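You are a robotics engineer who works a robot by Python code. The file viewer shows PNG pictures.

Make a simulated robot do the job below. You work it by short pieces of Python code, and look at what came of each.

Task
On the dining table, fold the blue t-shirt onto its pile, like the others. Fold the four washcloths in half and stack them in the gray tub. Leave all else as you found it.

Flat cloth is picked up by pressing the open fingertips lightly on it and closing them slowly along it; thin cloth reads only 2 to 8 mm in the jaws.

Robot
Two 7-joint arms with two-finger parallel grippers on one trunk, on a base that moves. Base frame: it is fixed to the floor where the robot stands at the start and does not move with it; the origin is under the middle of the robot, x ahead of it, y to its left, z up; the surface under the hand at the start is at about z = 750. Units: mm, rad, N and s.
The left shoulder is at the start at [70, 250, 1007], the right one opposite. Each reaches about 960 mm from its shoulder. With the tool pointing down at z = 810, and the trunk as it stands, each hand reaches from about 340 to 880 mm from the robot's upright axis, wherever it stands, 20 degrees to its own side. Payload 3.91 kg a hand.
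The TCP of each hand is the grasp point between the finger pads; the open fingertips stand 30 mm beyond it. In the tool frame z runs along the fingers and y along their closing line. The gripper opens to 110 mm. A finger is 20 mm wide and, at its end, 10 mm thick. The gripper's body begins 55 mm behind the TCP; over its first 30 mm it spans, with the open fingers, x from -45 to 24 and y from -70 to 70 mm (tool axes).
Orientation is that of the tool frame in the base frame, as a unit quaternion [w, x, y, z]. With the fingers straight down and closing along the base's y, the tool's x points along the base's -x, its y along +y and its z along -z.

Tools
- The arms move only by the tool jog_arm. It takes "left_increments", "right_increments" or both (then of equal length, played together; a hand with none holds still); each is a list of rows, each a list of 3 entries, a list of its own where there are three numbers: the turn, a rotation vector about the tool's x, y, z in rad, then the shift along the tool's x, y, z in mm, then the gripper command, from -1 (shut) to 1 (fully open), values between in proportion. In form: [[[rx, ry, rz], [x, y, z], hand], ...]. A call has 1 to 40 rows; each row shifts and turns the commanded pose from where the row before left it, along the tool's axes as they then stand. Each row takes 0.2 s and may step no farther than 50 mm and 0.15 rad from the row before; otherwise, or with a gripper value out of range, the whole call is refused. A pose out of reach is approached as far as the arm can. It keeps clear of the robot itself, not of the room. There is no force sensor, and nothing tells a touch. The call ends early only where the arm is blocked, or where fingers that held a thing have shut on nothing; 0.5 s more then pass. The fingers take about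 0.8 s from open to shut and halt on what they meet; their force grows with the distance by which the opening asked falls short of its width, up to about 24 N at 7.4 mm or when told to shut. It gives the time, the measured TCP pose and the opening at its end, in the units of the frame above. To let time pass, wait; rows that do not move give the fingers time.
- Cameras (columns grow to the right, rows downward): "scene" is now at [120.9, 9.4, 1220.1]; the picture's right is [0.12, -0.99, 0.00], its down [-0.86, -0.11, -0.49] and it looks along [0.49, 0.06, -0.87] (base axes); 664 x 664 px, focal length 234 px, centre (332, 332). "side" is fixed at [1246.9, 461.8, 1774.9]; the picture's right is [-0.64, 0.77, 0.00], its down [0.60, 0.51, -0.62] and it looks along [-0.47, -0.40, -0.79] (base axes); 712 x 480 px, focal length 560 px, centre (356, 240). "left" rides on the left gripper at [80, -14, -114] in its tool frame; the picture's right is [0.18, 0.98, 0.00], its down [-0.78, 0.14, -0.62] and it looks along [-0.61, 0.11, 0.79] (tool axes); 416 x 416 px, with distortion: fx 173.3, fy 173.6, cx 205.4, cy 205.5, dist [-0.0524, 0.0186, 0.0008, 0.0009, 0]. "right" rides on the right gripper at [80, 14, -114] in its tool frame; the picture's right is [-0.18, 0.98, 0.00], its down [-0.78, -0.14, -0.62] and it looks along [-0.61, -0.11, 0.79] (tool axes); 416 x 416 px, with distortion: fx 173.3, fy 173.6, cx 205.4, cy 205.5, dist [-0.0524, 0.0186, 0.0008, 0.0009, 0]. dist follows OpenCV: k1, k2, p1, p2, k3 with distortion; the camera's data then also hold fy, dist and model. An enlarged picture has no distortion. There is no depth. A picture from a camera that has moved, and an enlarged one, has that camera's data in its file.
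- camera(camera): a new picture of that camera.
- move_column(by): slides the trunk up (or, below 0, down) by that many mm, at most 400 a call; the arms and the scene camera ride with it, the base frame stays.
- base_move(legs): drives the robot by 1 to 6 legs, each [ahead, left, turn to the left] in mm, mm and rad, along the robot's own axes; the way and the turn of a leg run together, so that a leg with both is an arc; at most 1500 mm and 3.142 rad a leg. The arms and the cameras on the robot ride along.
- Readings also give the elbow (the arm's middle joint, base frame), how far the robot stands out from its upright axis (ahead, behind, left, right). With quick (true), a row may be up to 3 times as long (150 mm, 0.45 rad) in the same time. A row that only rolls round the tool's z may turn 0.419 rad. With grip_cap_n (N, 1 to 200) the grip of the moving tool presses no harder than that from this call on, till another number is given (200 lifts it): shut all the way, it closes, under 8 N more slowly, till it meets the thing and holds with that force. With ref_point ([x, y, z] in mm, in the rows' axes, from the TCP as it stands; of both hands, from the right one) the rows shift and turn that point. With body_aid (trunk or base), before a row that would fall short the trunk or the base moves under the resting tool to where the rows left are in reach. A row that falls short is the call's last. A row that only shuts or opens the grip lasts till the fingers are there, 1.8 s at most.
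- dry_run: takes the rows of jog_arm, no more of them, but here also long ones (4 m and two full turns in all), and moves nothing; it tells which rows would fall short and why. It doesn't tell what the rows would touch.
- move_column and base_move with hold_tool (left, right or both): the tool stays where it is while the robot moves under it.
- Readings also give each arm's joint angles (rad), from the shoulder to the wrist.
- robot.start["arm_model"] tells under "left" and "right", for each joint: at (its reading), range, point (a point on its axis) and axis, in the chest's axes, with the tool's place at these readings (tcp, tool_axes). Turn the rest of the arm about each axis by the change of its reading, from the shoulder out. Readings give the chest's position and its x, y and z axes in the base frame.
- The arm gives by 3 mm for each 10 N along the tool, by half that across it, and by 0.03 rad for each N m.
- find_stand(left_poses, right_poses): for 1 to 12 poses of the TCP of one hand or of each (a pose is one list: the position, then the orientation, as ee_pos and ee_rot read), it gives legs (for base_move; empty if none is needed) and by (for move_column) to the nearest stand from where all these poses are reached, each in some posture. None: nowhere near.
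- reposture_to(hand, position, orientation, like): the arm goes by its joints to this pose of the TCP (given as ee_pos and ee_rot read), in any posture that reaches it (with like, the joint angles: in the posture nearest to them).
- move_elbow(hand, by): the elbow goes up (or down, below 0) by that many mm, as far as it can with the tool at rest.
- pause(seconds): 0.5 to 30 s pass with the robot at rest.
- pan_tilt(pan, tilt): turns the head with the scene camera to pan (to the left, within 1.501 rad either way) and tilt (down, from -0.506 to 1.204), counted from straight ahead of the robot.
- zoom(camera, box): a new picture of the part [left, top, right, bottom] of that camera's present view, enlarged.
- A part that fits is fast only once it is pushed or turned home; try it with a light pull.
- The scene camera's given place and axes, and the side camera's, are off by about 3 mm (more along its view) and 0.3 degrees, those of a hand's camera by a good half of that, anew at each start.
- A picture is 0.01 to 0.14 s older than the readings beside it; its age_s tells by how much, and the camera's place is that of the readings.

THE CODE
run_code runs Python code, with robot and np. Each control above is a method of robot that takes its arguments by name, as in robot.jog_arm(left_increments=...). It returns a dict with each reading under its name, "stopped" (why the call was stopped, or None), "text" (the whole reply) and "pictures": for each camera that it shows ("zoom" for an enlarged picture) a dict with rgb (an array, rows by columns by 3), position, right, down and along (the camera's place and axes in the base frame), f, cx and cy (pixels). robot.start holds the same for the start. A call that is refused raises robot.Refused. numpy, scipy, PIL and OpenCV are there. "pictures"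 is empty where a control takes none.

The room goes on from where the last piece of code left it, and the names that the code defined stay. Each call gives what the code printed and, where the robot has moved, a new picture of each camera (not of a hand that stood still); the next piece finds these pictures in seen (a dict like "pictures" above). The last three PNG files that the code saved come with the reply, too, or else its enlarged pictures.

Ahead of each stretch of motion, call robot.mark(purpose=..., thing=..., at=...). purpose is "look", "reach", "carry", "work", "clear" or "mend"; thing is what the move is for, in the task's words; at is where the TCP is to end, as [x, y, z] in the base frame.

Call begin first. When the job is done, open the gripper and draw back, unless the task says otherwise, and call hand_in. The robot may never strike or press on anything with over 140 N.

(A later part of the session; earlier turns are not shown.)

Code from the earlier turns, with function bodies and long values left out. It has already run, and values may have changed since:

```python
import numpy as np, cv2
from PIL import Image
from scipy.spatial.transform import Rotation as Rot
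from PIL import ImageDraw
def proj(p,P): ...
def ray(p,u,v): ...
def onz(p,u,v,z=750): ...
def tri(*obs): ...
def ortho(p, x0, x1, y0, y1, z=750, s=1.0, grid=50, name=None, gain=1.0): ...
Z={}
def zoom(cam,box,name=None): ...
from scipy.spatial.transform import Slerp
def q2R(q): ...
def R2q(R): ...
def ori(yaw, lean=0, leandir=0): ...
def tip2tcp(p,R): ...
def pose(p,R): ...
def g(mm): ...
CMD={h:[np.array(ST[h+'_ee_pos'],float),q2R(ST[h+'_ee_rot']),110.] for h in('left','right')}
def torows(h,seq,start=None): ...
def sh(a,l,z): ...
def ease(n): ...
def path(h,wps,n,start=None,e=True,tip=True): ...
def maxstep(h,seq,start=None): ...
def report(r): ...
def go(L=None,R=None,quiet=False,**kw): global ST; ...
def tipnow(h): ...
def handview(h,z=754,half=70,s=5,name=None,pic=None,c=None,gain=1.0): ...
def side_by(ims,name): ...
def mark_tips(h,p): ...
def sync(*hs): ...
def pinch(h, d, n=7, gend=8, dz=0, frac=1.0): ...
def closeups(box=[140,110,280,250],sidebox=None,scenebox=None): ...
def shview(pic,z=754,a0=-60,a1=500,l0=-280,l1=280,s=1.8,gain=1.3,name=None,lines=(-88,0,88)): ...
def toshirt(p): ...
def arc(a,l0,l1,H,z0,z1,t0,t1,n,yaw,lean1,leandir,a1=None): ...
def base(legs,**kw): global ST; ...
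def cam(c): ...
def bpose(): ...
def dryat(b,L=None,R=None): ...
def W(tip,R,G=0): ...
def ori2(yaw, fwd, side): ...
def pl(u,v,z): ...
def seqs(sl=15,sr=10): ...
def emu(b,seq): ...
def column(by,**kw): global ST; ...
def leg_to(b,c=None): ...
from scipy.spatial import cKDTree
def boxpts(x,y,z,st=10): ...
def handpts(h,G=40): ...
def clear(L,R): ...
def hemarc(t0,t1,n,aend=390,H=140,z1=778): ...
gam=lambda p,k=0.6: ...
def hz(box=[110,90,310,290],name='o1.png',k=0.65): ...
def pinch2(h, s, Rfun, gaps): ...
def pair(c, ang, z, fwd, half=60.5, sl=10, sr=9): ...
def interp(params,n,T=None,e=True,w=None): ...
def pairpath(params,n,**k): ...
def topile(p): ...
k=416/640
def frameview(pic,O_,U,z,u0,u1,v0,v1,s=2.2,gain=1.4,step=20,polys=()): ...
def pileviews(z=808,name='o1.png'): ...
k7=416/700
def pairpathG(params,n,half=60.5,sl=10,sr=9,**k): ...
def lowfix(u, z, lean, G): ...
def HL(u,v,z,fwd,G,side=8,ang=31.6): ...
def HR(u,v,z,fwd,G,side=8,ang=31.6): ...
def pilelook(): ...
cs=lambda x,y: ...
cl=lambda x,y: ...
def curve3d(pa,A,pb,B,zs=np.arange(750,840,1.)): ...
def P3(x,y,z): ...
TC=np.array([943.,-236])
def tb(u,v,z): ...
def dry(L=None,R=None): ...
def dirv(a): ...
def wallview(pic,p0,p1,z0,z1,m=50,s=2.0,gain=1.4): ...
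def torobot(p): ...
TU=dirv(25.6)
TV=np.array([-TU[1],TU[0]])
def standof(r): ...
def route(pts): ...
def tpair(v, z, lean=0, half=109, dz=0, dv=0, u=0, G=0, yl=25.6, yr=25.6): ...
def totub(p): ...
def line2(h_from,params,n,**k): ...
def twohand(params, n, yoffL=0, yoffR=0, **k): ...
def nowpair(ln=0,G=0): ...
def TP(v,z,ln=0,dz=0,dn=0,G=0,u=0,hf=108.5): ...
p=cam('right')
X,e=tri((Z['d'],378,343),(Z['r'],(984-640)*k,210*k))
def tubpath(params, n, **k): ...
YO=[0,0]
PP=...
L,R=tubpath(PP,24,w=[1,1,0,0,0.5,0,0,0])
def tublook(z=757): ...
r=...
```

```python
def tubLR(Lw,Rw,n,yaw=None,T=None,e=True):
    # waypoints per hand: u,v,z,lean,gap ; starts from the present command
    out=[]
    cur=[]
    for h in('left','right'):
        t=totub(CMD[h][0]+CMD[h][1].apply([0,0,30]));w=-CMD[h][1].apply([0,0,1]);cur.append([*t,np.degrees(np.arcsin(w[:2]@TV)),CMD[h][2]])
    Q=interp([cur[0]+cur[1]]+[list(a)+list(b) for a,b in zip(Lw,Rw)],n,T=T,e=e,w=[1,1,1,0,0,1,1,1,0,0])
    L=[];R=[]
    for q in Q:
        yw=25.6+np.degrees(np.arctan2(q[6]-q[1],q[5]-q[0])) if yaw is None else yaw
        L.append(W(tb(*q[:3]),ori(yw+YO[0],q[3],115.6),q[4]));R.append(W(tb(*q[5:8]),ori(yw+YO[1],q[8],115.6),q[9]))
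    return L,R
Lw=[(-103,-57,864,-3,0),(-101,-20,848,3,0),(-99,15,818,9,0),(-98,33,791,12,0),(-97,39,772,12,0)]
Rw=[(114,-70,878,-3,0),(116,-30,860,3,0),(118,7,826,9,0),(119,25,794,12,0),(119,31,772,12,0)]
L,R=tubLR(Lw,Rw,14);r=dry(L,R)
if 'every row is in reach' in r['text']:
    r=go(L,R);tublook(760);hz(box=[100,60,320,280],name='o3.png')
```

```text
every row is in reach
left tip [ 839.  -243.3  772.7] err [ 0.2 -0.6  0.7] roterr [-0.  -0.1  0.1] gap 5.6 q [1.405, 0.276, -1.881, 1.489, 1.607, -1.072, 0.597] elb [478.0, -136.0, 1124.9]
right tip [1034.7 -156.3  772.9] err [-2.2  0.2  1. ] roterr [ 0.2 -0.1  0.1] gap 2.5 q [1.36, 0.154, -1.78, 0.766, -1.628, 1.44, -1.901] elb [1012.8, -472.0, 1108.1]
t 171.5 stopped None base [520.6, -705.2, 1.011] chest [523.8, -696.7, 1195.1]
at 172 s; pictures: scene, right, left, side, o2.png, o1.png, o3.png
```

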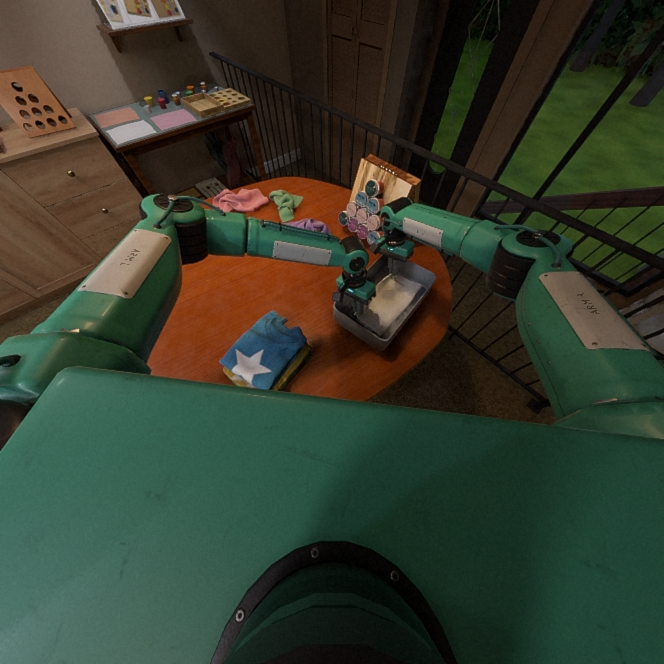

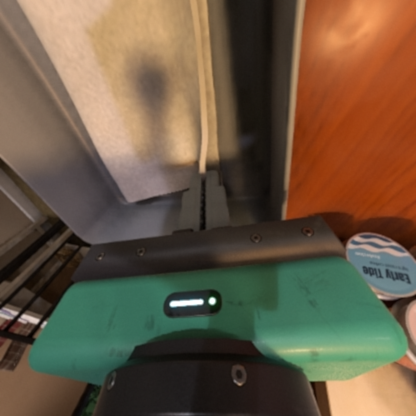

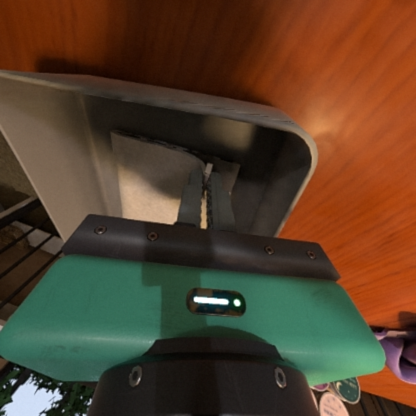

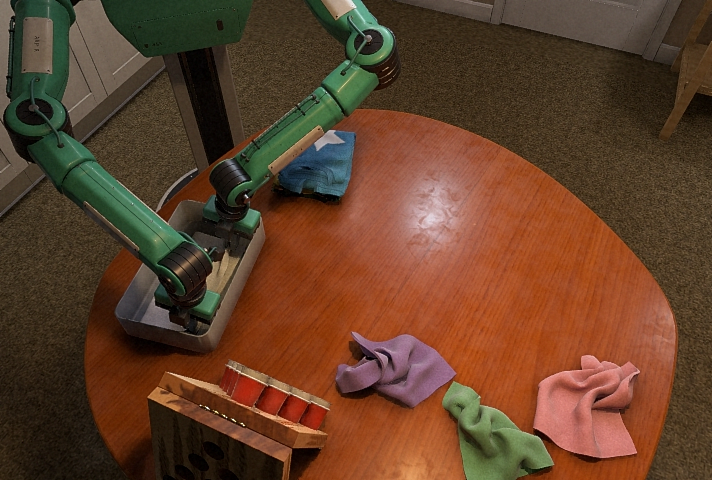

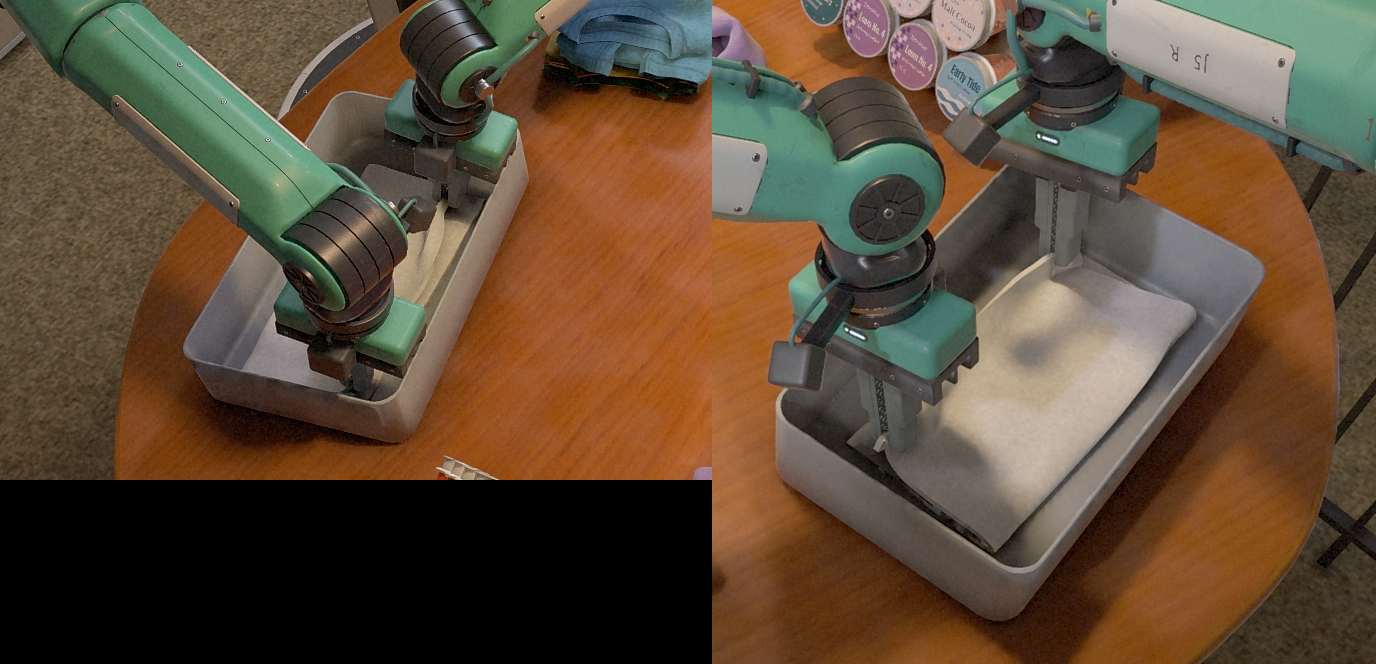

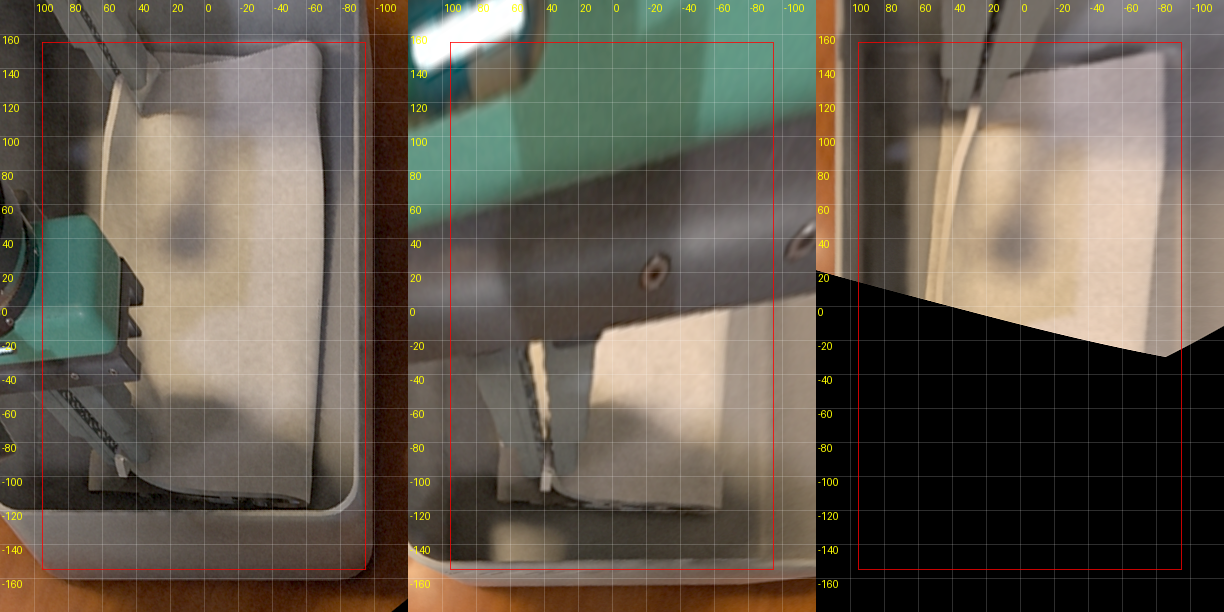

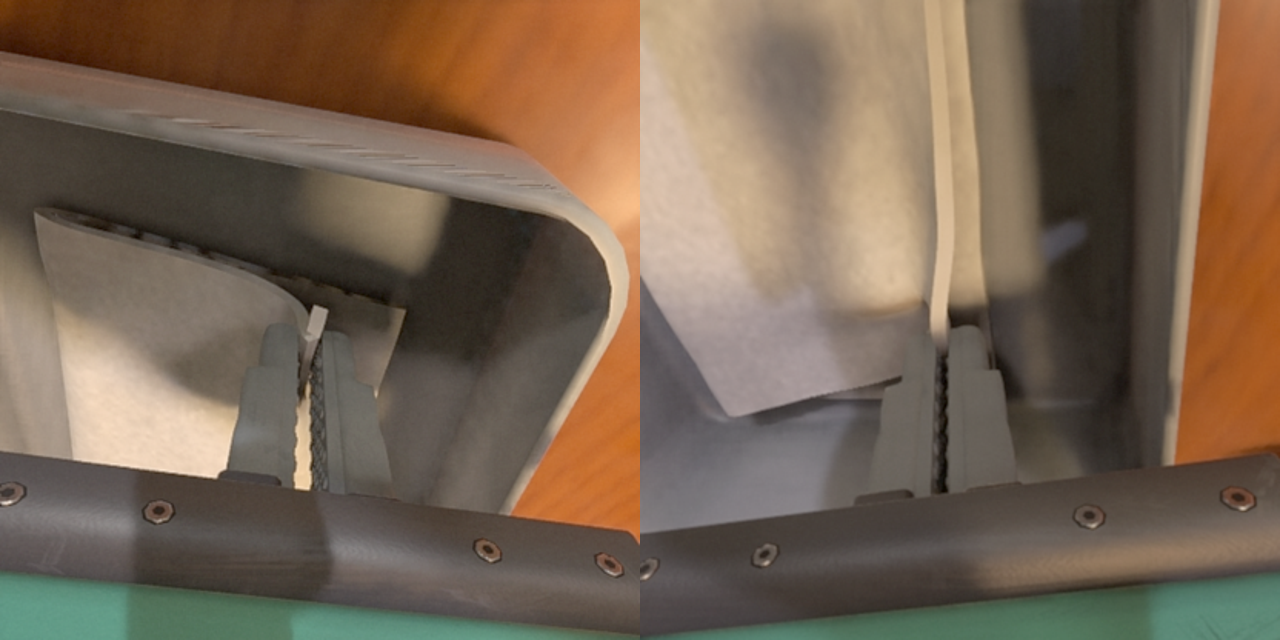

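```python
Lw=[(-97,41,771,10,22),(-97,56,772,4,22),(-98,56,800,2,24),(-100,40,900,0,30)]
Rw=[(119,32,771,10,22),(119,52,772,4,22),(119,52,800,2,24),(115,30,900,0,30)]
L,R=tubLR(Lw,Rw,12,T=[0,3,6,8,12],e=False);r=dry(L,R)
robot.mark(purpose='clear',thing='white washcloth',at=[float(v) for v in R[-1][0]])
r=go(L,R);tublook(761)
```

```text
every row is in reach
left tip [ 834.9 -244.6  900.4] err [-0.7 -1.5  0.4] roterr [-0.1 -0.1  0. ] gap 28.8 q [1.662, 0.244, -1.862, 1.646, 1.635, -1.292, 0.778] elb [491.9, -135.9, 1223.1]
right tip [1031.8 -160.   901.1] err [-1.9 -0.8  1.1] roterr [0.2 0.  0.2] gap 28.5 q [1.518, 0.382, -1.667, 1.148, -1.573, 1.438, -1.773] elb [1082.0, -528.8, 1170.9]
t 174.9 stopped None base [520.6, -705.2, 1.011] chest [524.2, -697.3, 1192.4]
at 175 s; pictures: scene, right, left, side, o2.png, o1.png
```

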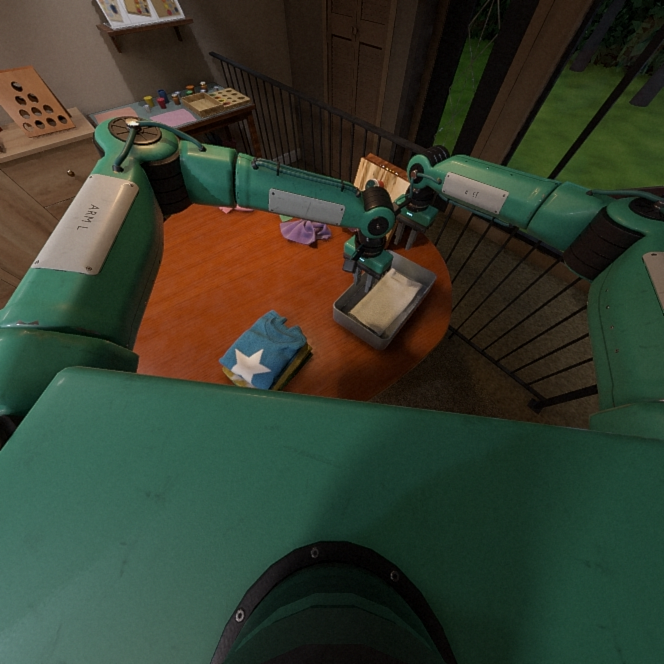

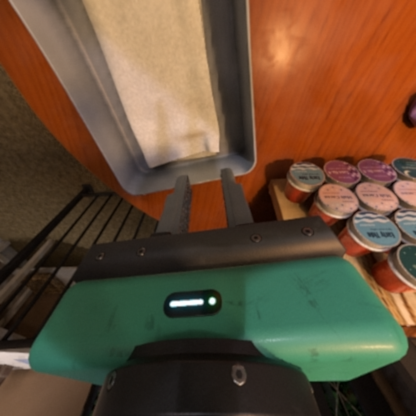

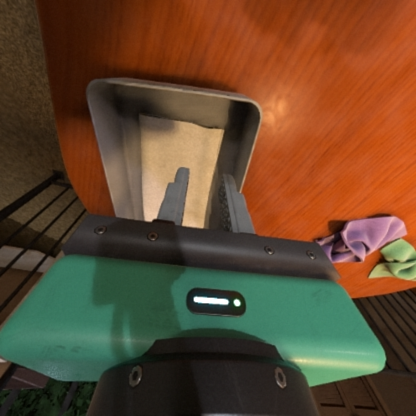

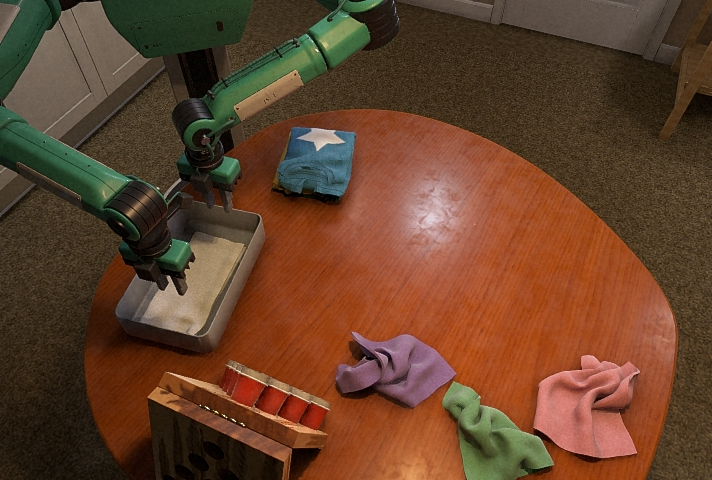

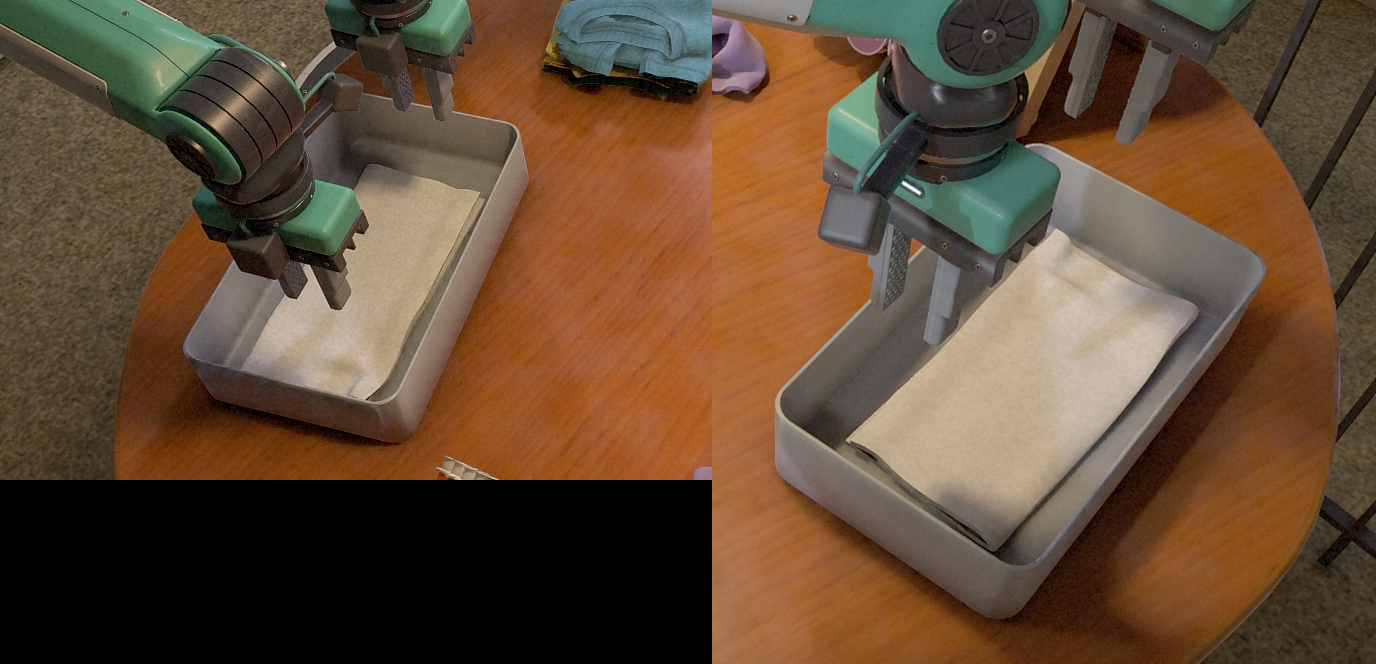

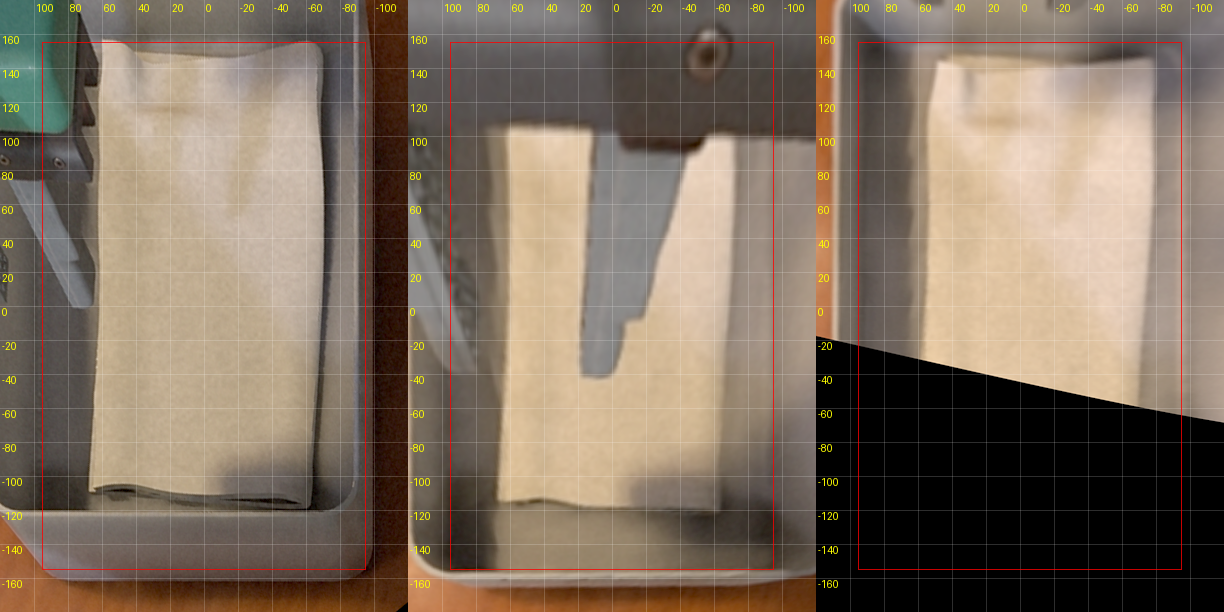

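```python
Z['s3_purp']=zoom('scene',[270,200,340,270]);Z['l3_purp']=zoom('left',[310,190,415,295])
side_by([gam(Z['d_purp'],.7),gam(Z['s2_purp'],.7)],'o1.png')
side_by([gam(Z['s3_purp'],.7),gam(Z['l3_purp'],.7).resize((664,664),Image.BICUBIC)],'o2.png')
```

```text
at 175 s; pictures: o1.png, o2.png
```

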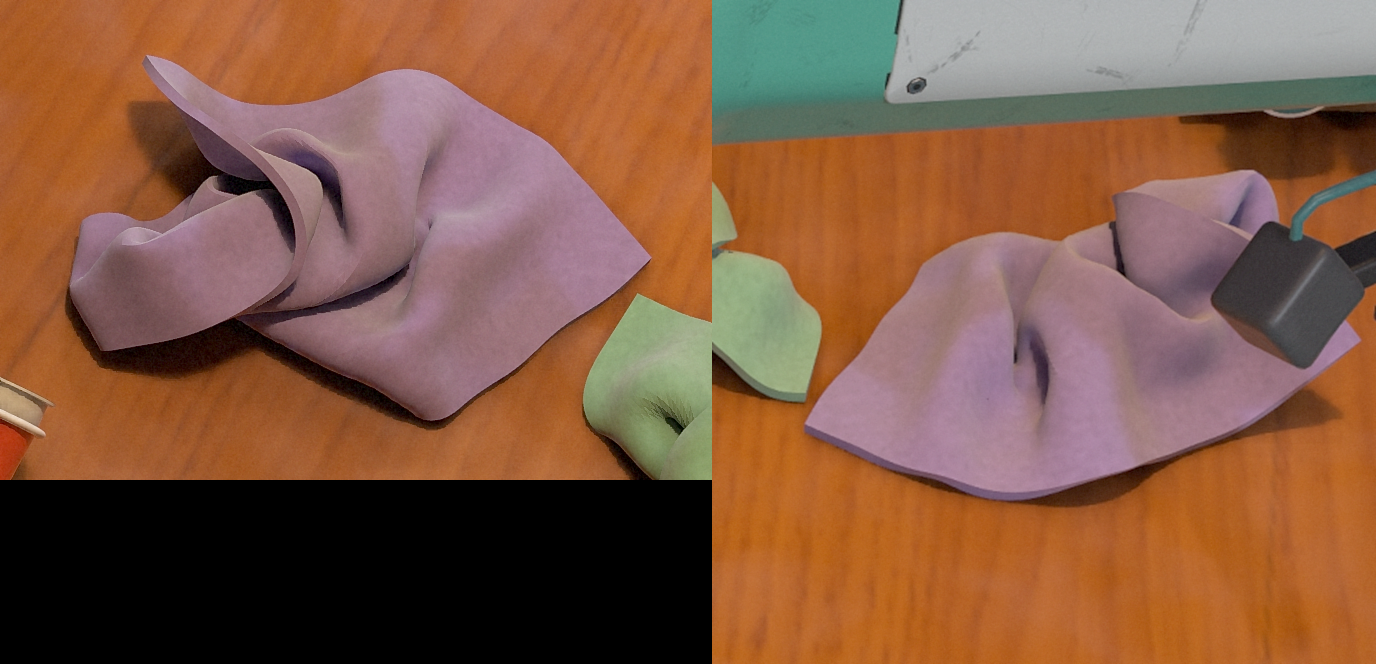

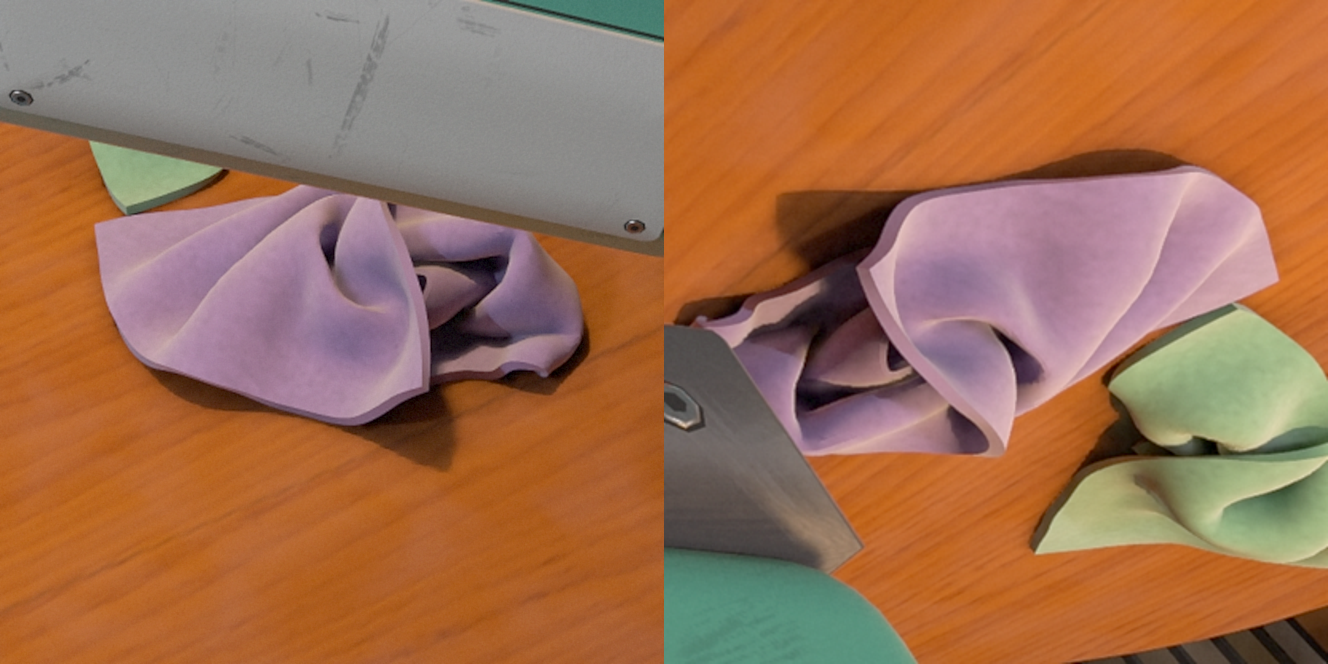

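```python
dp,s2,s3,l3=Z['d_purp'],Z['s2_purp'],Z['s3_purp'],Z['l3_purp'];k6=416/664
print('A',tri((dp,651,259),(s2,93,427),(s3,95,224),(l3,615*k6,281*k6)))
print('B',tri((dp,147,57),(s2,648,340),(s3,427,386),(l3,200*k6,268*k6)))
E=curve3d(dp,[(651,259),(600,198),(545,138),(480,100),(410,69),(340,92),(270,104),(220,95),(180,68),(147,57)],s3,[(95,224),(105,300),(145,365),(250,392),(330,420),(365,420),(400,395),(427,386)]);print(E.round())
E2=curve3d(dp,[(147,57),(180,100),(240,145),(285,185),(303,240),(290,280),(240,315)],s3,[(427,386),(425,320),(412,260),(395,220),(385,200)]);print(E2.round())
side_by([ortho(s2,720,960,70,350,z=757,s=2.2,grid=20),ortho(dp,720,960,70,350,z=757,s=2.2,grid=20)],'o1.png')
side_by([gam(Z['d_pink'],.7),gam(Z['s2_pink'],.7)],'o2.png')
side_by([gam(Z['d_green'],.7),gam(Z['s2_green'],.7)],'o3.png')
```

```text
A (array([761.2, 313.4, 757.5]), array([3.8, 2.2, 4. , 7.7]))
B (array([839.1, 110.2, 793. ]), array([1.9, 3. , 3.3, 7.1]))
[[762. 312. 750.]
 [754. 281. 753.]
 [750. 250. 761.]
 [752. 218. 759.]
 [764. 189. 769.]
 [789. 172. 763.]
 [811. 151. 759.]
 [825. 136. 768.]
 [833. 121. 786.]
 [842. 110. 795.]]
[[842. 110. 795.]
 [852. 137. 805.]
 [858. 172. 819.]
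 [860. 196. 819.]
 [868. 212. 804.]
 [875. 212. 780.]
 [888. 198. 750.]]
at 175 s; pictures: o1.png, o2.png, o3.png
```

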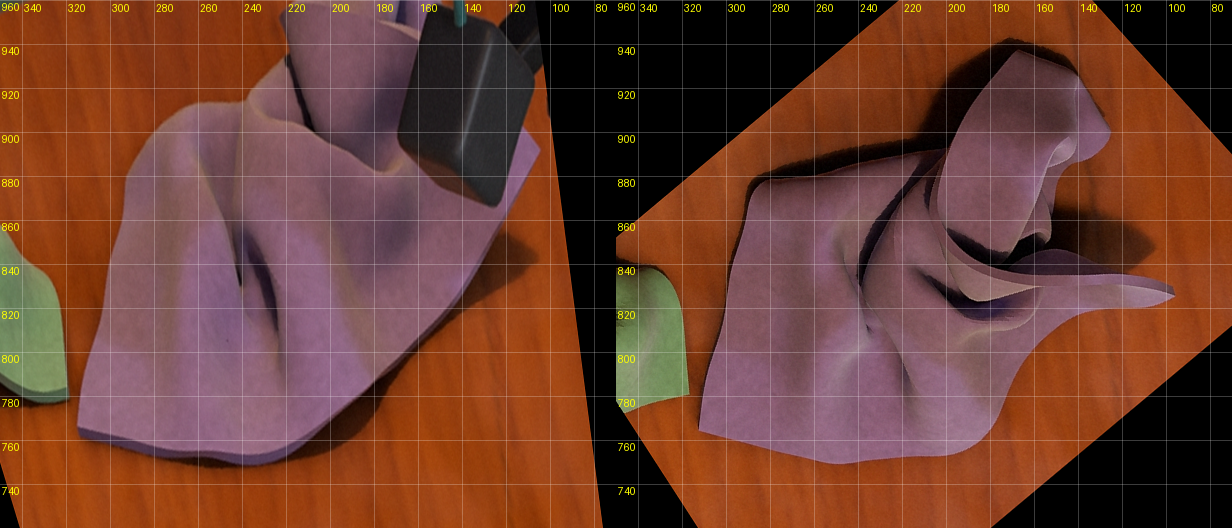

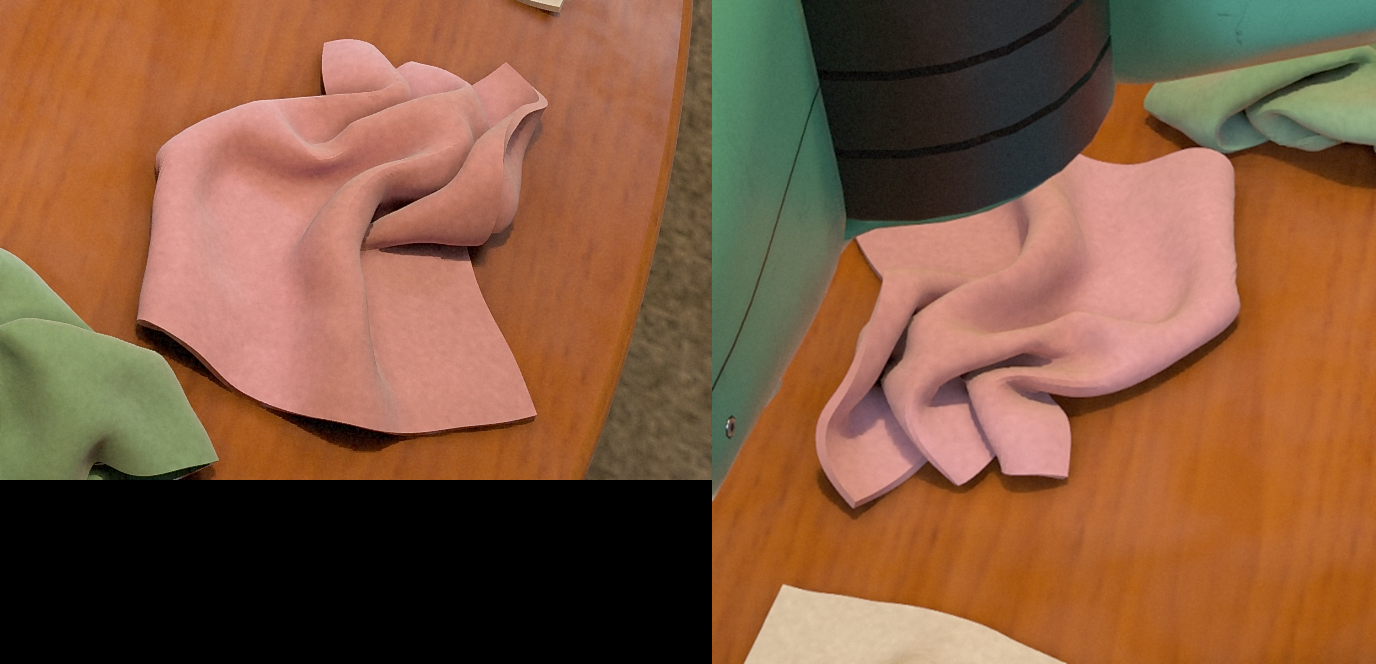

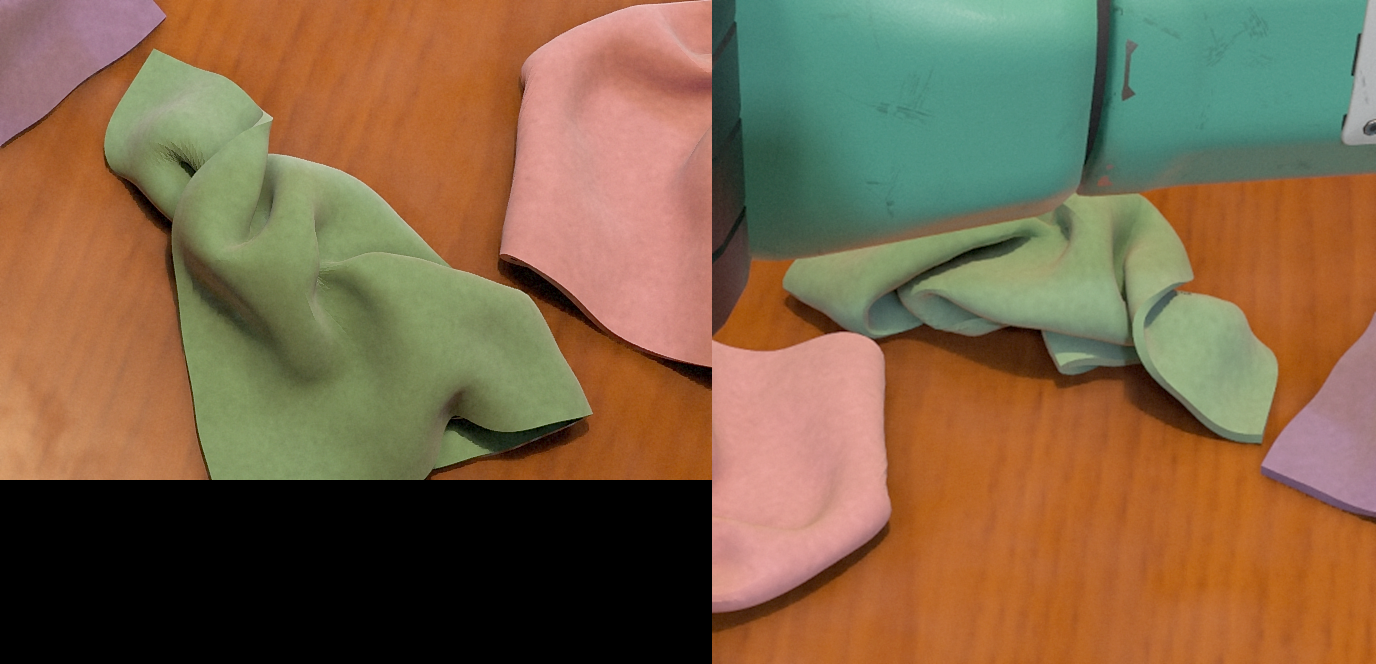

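```python
def frameR(f,xdir):
    f=np.array(f,float);f/=np.linalg.norm(f);x=np.array(xdir,float);x-=f*(x@f);x/=np.linalg.norm(x)
    return Rot.from_matrix(np.stack([x,np.cross(f,x),f],1))
fB=np.array([-0.093,0.664,-0.741]);nB=np.array([0.96,-0.14,-0.25]);xB=np.cross(nB,fB);xB*=np.sign(xB[2])
RB=frameR(fB,xB);tipB=P3(839,130,782);RA=ori(-102);tipA=P3(773.6,294,749)
B2=(700,-592,0.9)
Lh=[W(tipA+[0,0,110],RA,36)];Rh=[W(tipB-70*fB+[0,0,40],RB,44)]
dryat(B2,Lh+[W(tipA,RA,36)],Rh+[W(tipB,RB,44)])
eL=emu(B2,Lh)[0];eR=emu(B2,Rh)[0];print(eL[0],eR[0])
L=path('left',[(P3(720,-100,930),Slerp([0,1],Rot.concatenate([CMD['left'][1],eL[1]]))(0.4),32),eL],24,tip=False)
R=path('right',[(P3(900,-150,935),Slerp([0,1],Rot.concatenate([CMD['right'][1],eR[1]]))(0.35),36),eR],24,tip=False)
print(maxstep('left',L),maxstep('right',R),clear(L,R));r=dry(L,R)
```

```text
every row is in reach
[495.60288168 183.50023297 889.        ] [595.36850434 -37.22056341 896.11528777]
(np.float64(28.44487501837744), np.float64(0.11752848352619046)) (np.float64(24.14643678032921), np.float64(0.11425994612639906)) [39, 35, 33, 30, 29, 29, 31, 36, 42, 50, 60, 70, 80, 91, 100, 111, 121, 131, 141, 146, 148, 149, 150, 151]
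every row is in reach
at 175 s; pictures: scene, side
```

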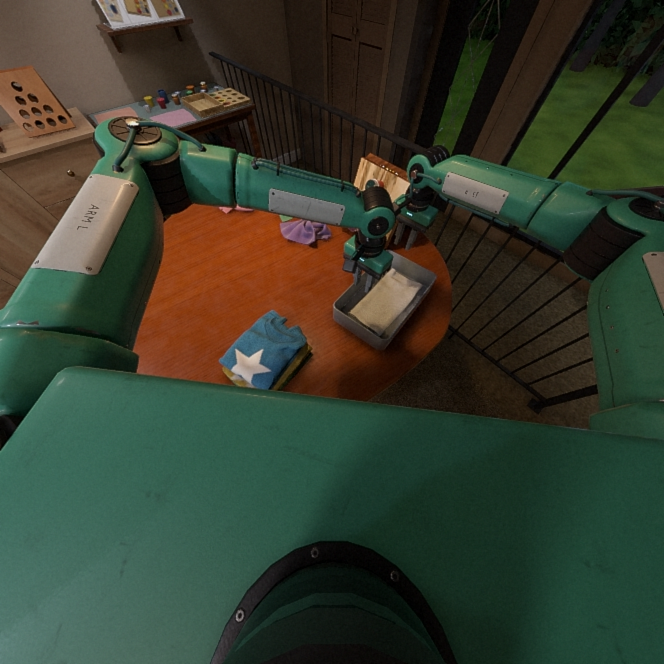

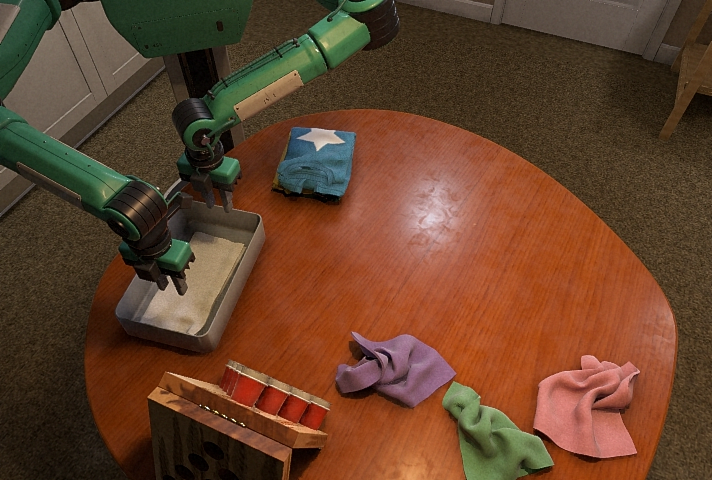

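```python
robot.mark(purpose='reach',thing='purple washcloth',at=[float(v) for v in tipA+[0,0,30]])
r=base([leg_to(B2)],hold_tool='both')
def mid(Ra,Rb,t): return Slerp([0,1],Rot.concatenate([Ra,Rb]))(t)
L=path('left',[(P3(760,50,900),mid(CMD['left'][1],RA,0.55),34),(tipA+[-3,-15,85],mid(CMD['left'][1],RA,0.95),36),(tipA+[0,0,26],RA,36)],23)
R=path('right',[(P3(925,-110,900),mid(CMD['right'][1],RB,0.45),36),(tipB-90*fB+[0,0,10],mid(CMD['right'][1],RB,0.93),44),(tipB-48*fB,RB,44)],23)
print(maxstep('left',L),maxstep('right',R),clear(L,R));r=dry(L,R)
def rackclear(h,seq):
    RK=boxpts((1035,1260),(-45,215),(750,1060),st=15);T=cKDTree(RK)
    return int(min(T.query(q[1].apply(handpts(h,q[2]))+q[0])[0].min() for q in seq))
print(rackclear('right',R),[rackclear('right',[q]) for q in R[:8]])
```

```text
left tip [ 832.6 -245.   900.8] err [0. 0. 0.] roterr [0. 0. 0.] gap 28.8 q [1.724, 0.597, -1.986, 2.398, 1.408, -1.255, 1.309] elb [597.9, 15.1, 1240.1]
right tip [1029.6 -159.4  901.2] err [0. 0. 0.] roterr [0. 0. 0.] gap 28.5 q [1.52, 0.288, -1.693, 1.684, -1.637, 1.443, -1.243] elb [1256.0, -450.1, 1172.8]
t 179.8 stopped None base [698.9, -590.5, 0.897] chest [702.4, -586.7, 1195.3]
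(np.float64(37.49326158344044), np.float64(0.12881443819219496)) (np.float64(25.65133529710264), np.float64(0.12850677973719646)) [38, 35, 33, 32, 35, 40, 47, 56, 68, 82, 95, 105, 116, 127, 136, 145, 153, 161, 154, 147, 140, 133, 127]
every row is in reach
11 [13, 12, 12, 11, 12, 13, 16, 17]
at 180 s; pictures: scene, side
```

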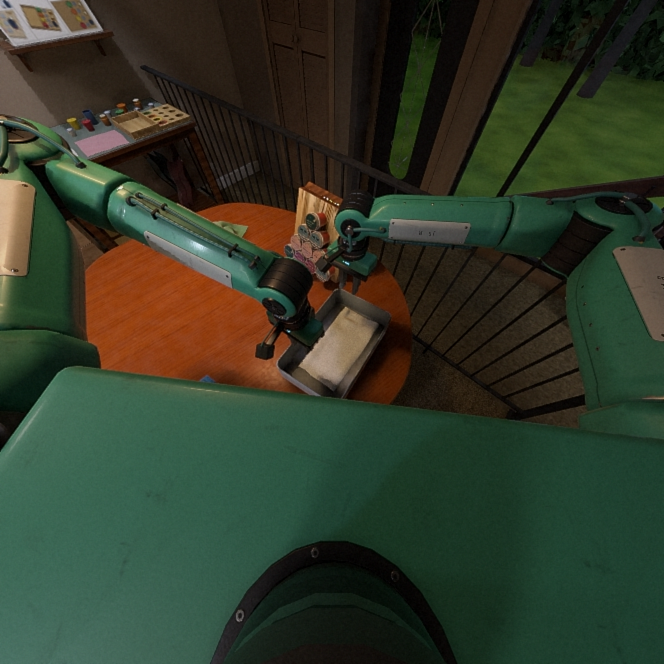

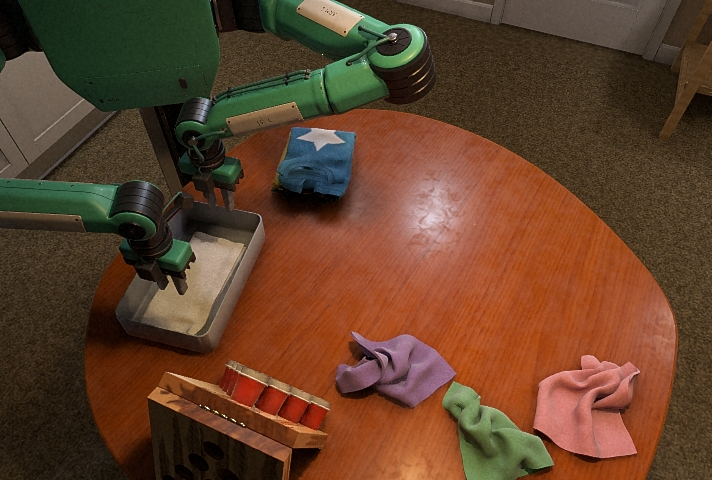

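```python
r=go(L,R)
def aim(h,pic,tip,R,G,col=(0,255,0)):
    I=gam(pic,.75);D=ImageDraw.Draw(I)
    for sg in(1,-1):
        pts=np.array([tip+R.apply([a,sg*G/2,b]) for a,b in[(-10,0),(10,0),(10,-20),(-10,-20),(-10,0)]])
        D.line([tuple(q) for q in proj(pic,pts)],fill=col)
    return I
Z['r']=zoom('right',[120,60,300,240]);Z['d']=zoom('side',[300,270,440,410])
side_by([handview('left',z=755,pic=cam('left')),aim('right',Z['r'],tipB,RB,44).resize((700,700),Image.BICUBIC)],'o1.png');aim('right',Z['d'],tipB,RB,44).save('o2.png')
```

```text
left tip [774.6 294.4 775.7] err [1.  0.4 0.7] roterr [ 0.1  0.1 -0.1] gap 34.7 q [1.429, 0.672, -1.976, 0.74, 1.866, -1.155, -2.644] elb [567.0, 17.1, 1142.0]
right tip [844.   97.7 816.3] err [ 0.4 -0.4 -1.2] roterr [ 0.  -0.2  0.1] gap 43.4 q [1.063, -0.225, -1.473, 1.093, -2.531, 0.892, 1.023] elb [1066.0, -362.1, 1010.1]
t 185.5 stopped None base [698.8, -590.6, 0.897] chest [701.3, -585.3, 1195.5]
at 186 s; pictures: scene, right, left, side, o1.png, o2.png
```

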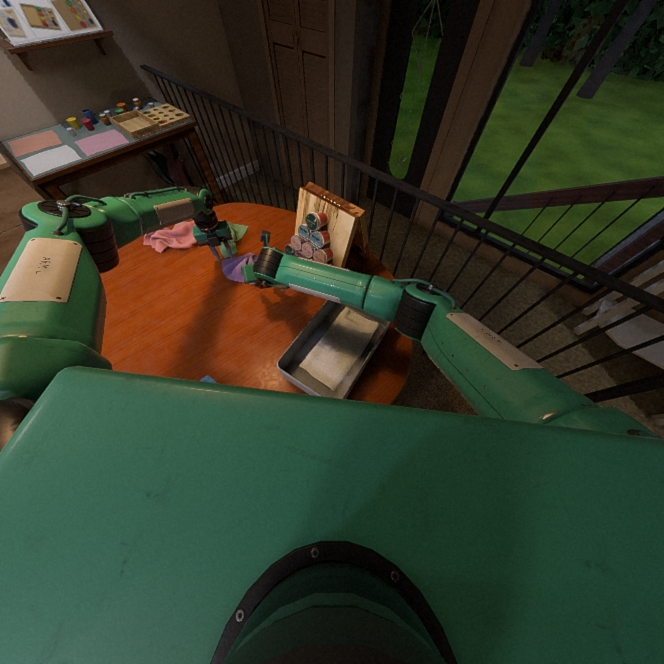

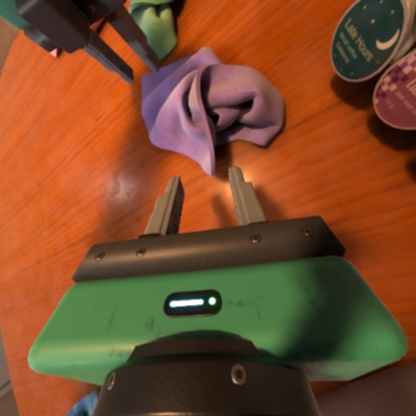

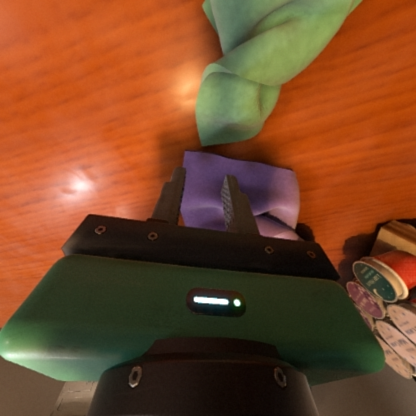

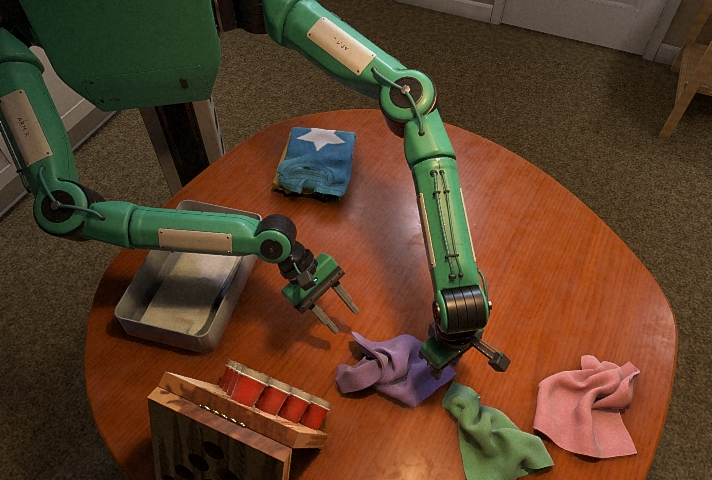

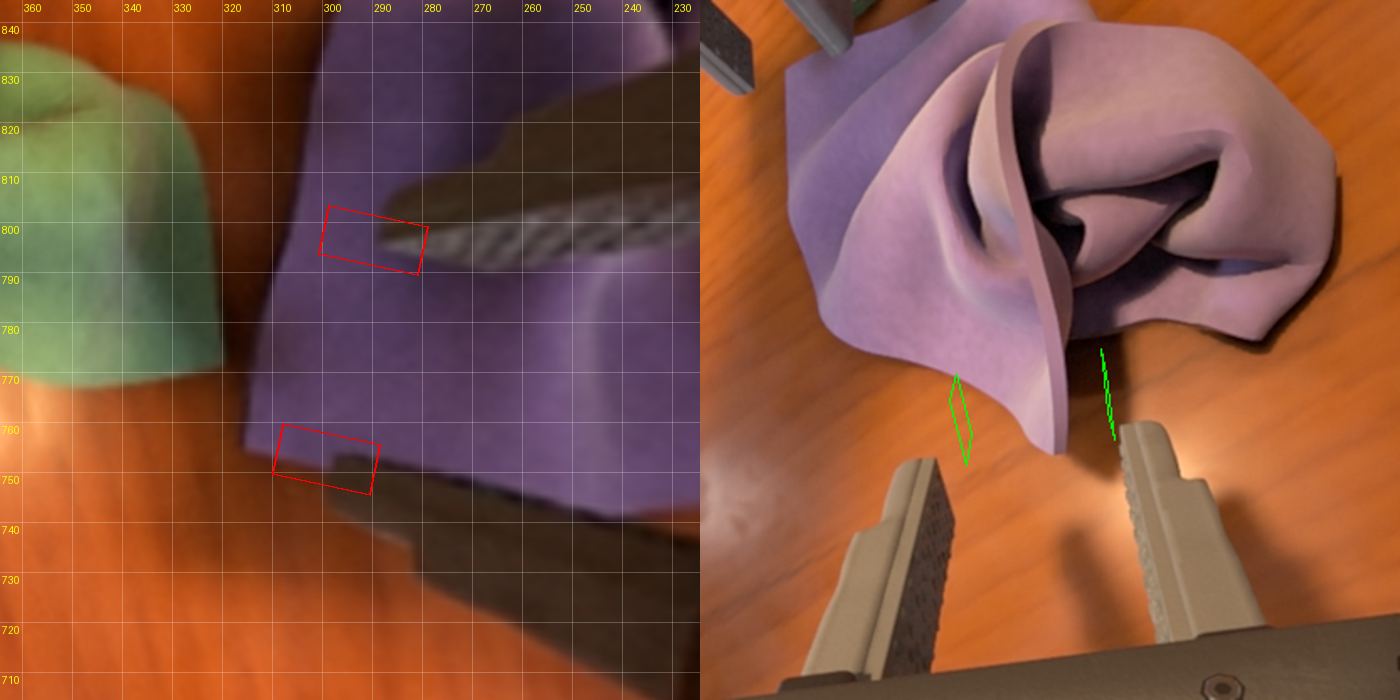

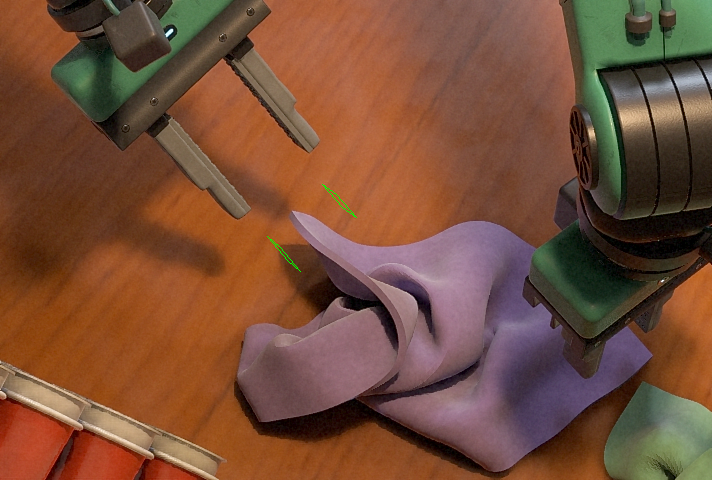

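```python
Bh=onz(Z['r'],(1056-700)*k7,453*k7,793);print(Bh)
sync()
tipB=Bh+[0,0,0]+14*np.array([0,0.965,-0.26])+10*fB;tipA=P3(765,299,748.8)
r=go(path('left',[(tipA,RA,35)],5),path('right',[(tipB,RB,44)],5))
robot.mark(purpose='work',thing='purple washcloth',at=[float(v) for v in tipA+[14,-3,30]])
r=go(pinch('left',dirv(-12),n=5,gend=6),pinch('right',dirv(0),n=5,gend=6,frac=0))
hz(box=[130,100,290,260]);gam(zoom('side',[320,290,480,420]),.7).save('o2.png')
```

```text
[843.66718534 106.84527302 793.        ]
left tip [766.3 299.1 751.4] err [1.1 0.1 2.6] roterr [-0.  -0.3 -0.1] gap 35.0 q [1.368, 0.649, -1.941, 0.656, 1.88, -1.14, -2.705] elb [574.0, 13.0, 1123.0]
right tip [842.6 127.2 782.5] err [-0.   0.1  0.5] roterr [0.1 0.3 0.1] gap 43.4 q [1.04, -0.325, -1.477, 0.848, -2.484, 0.759, 0.923] elb [1026.0, -349.9, 1009.1]
t 187.0 stopped None base [698.8, -590.6, 0.897] chest [701.3, -586.1, 1195.5]
left tip [778.7 297.2 751.5] err [-0.5  1.   2.7] roterr [ 0.3 -0.   0.2] gap 7.1 q [1.368, 0.625, -1.937, 0.644, 1.868, -1.143, -2.683] elb [583.0, 11.9, 1120.9]
right tip [843.5 126.9 782.3] err [ 0.8 -0.1  0.4] roterr [-0.1  0.1 -0.2] gap 2.8 q [1.04, -0.325, -1.477, 0.848, -2.484, 0.766, 0.925] elb [1026.0, -349.9, 1009.1]
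t 194.2 stopped None base [698.8, -590.6, 0.897] chest [701.0, -586.1, 1195.4]
at 194 s; pictures: scene, right, left, side, o1.png, o2.png
```

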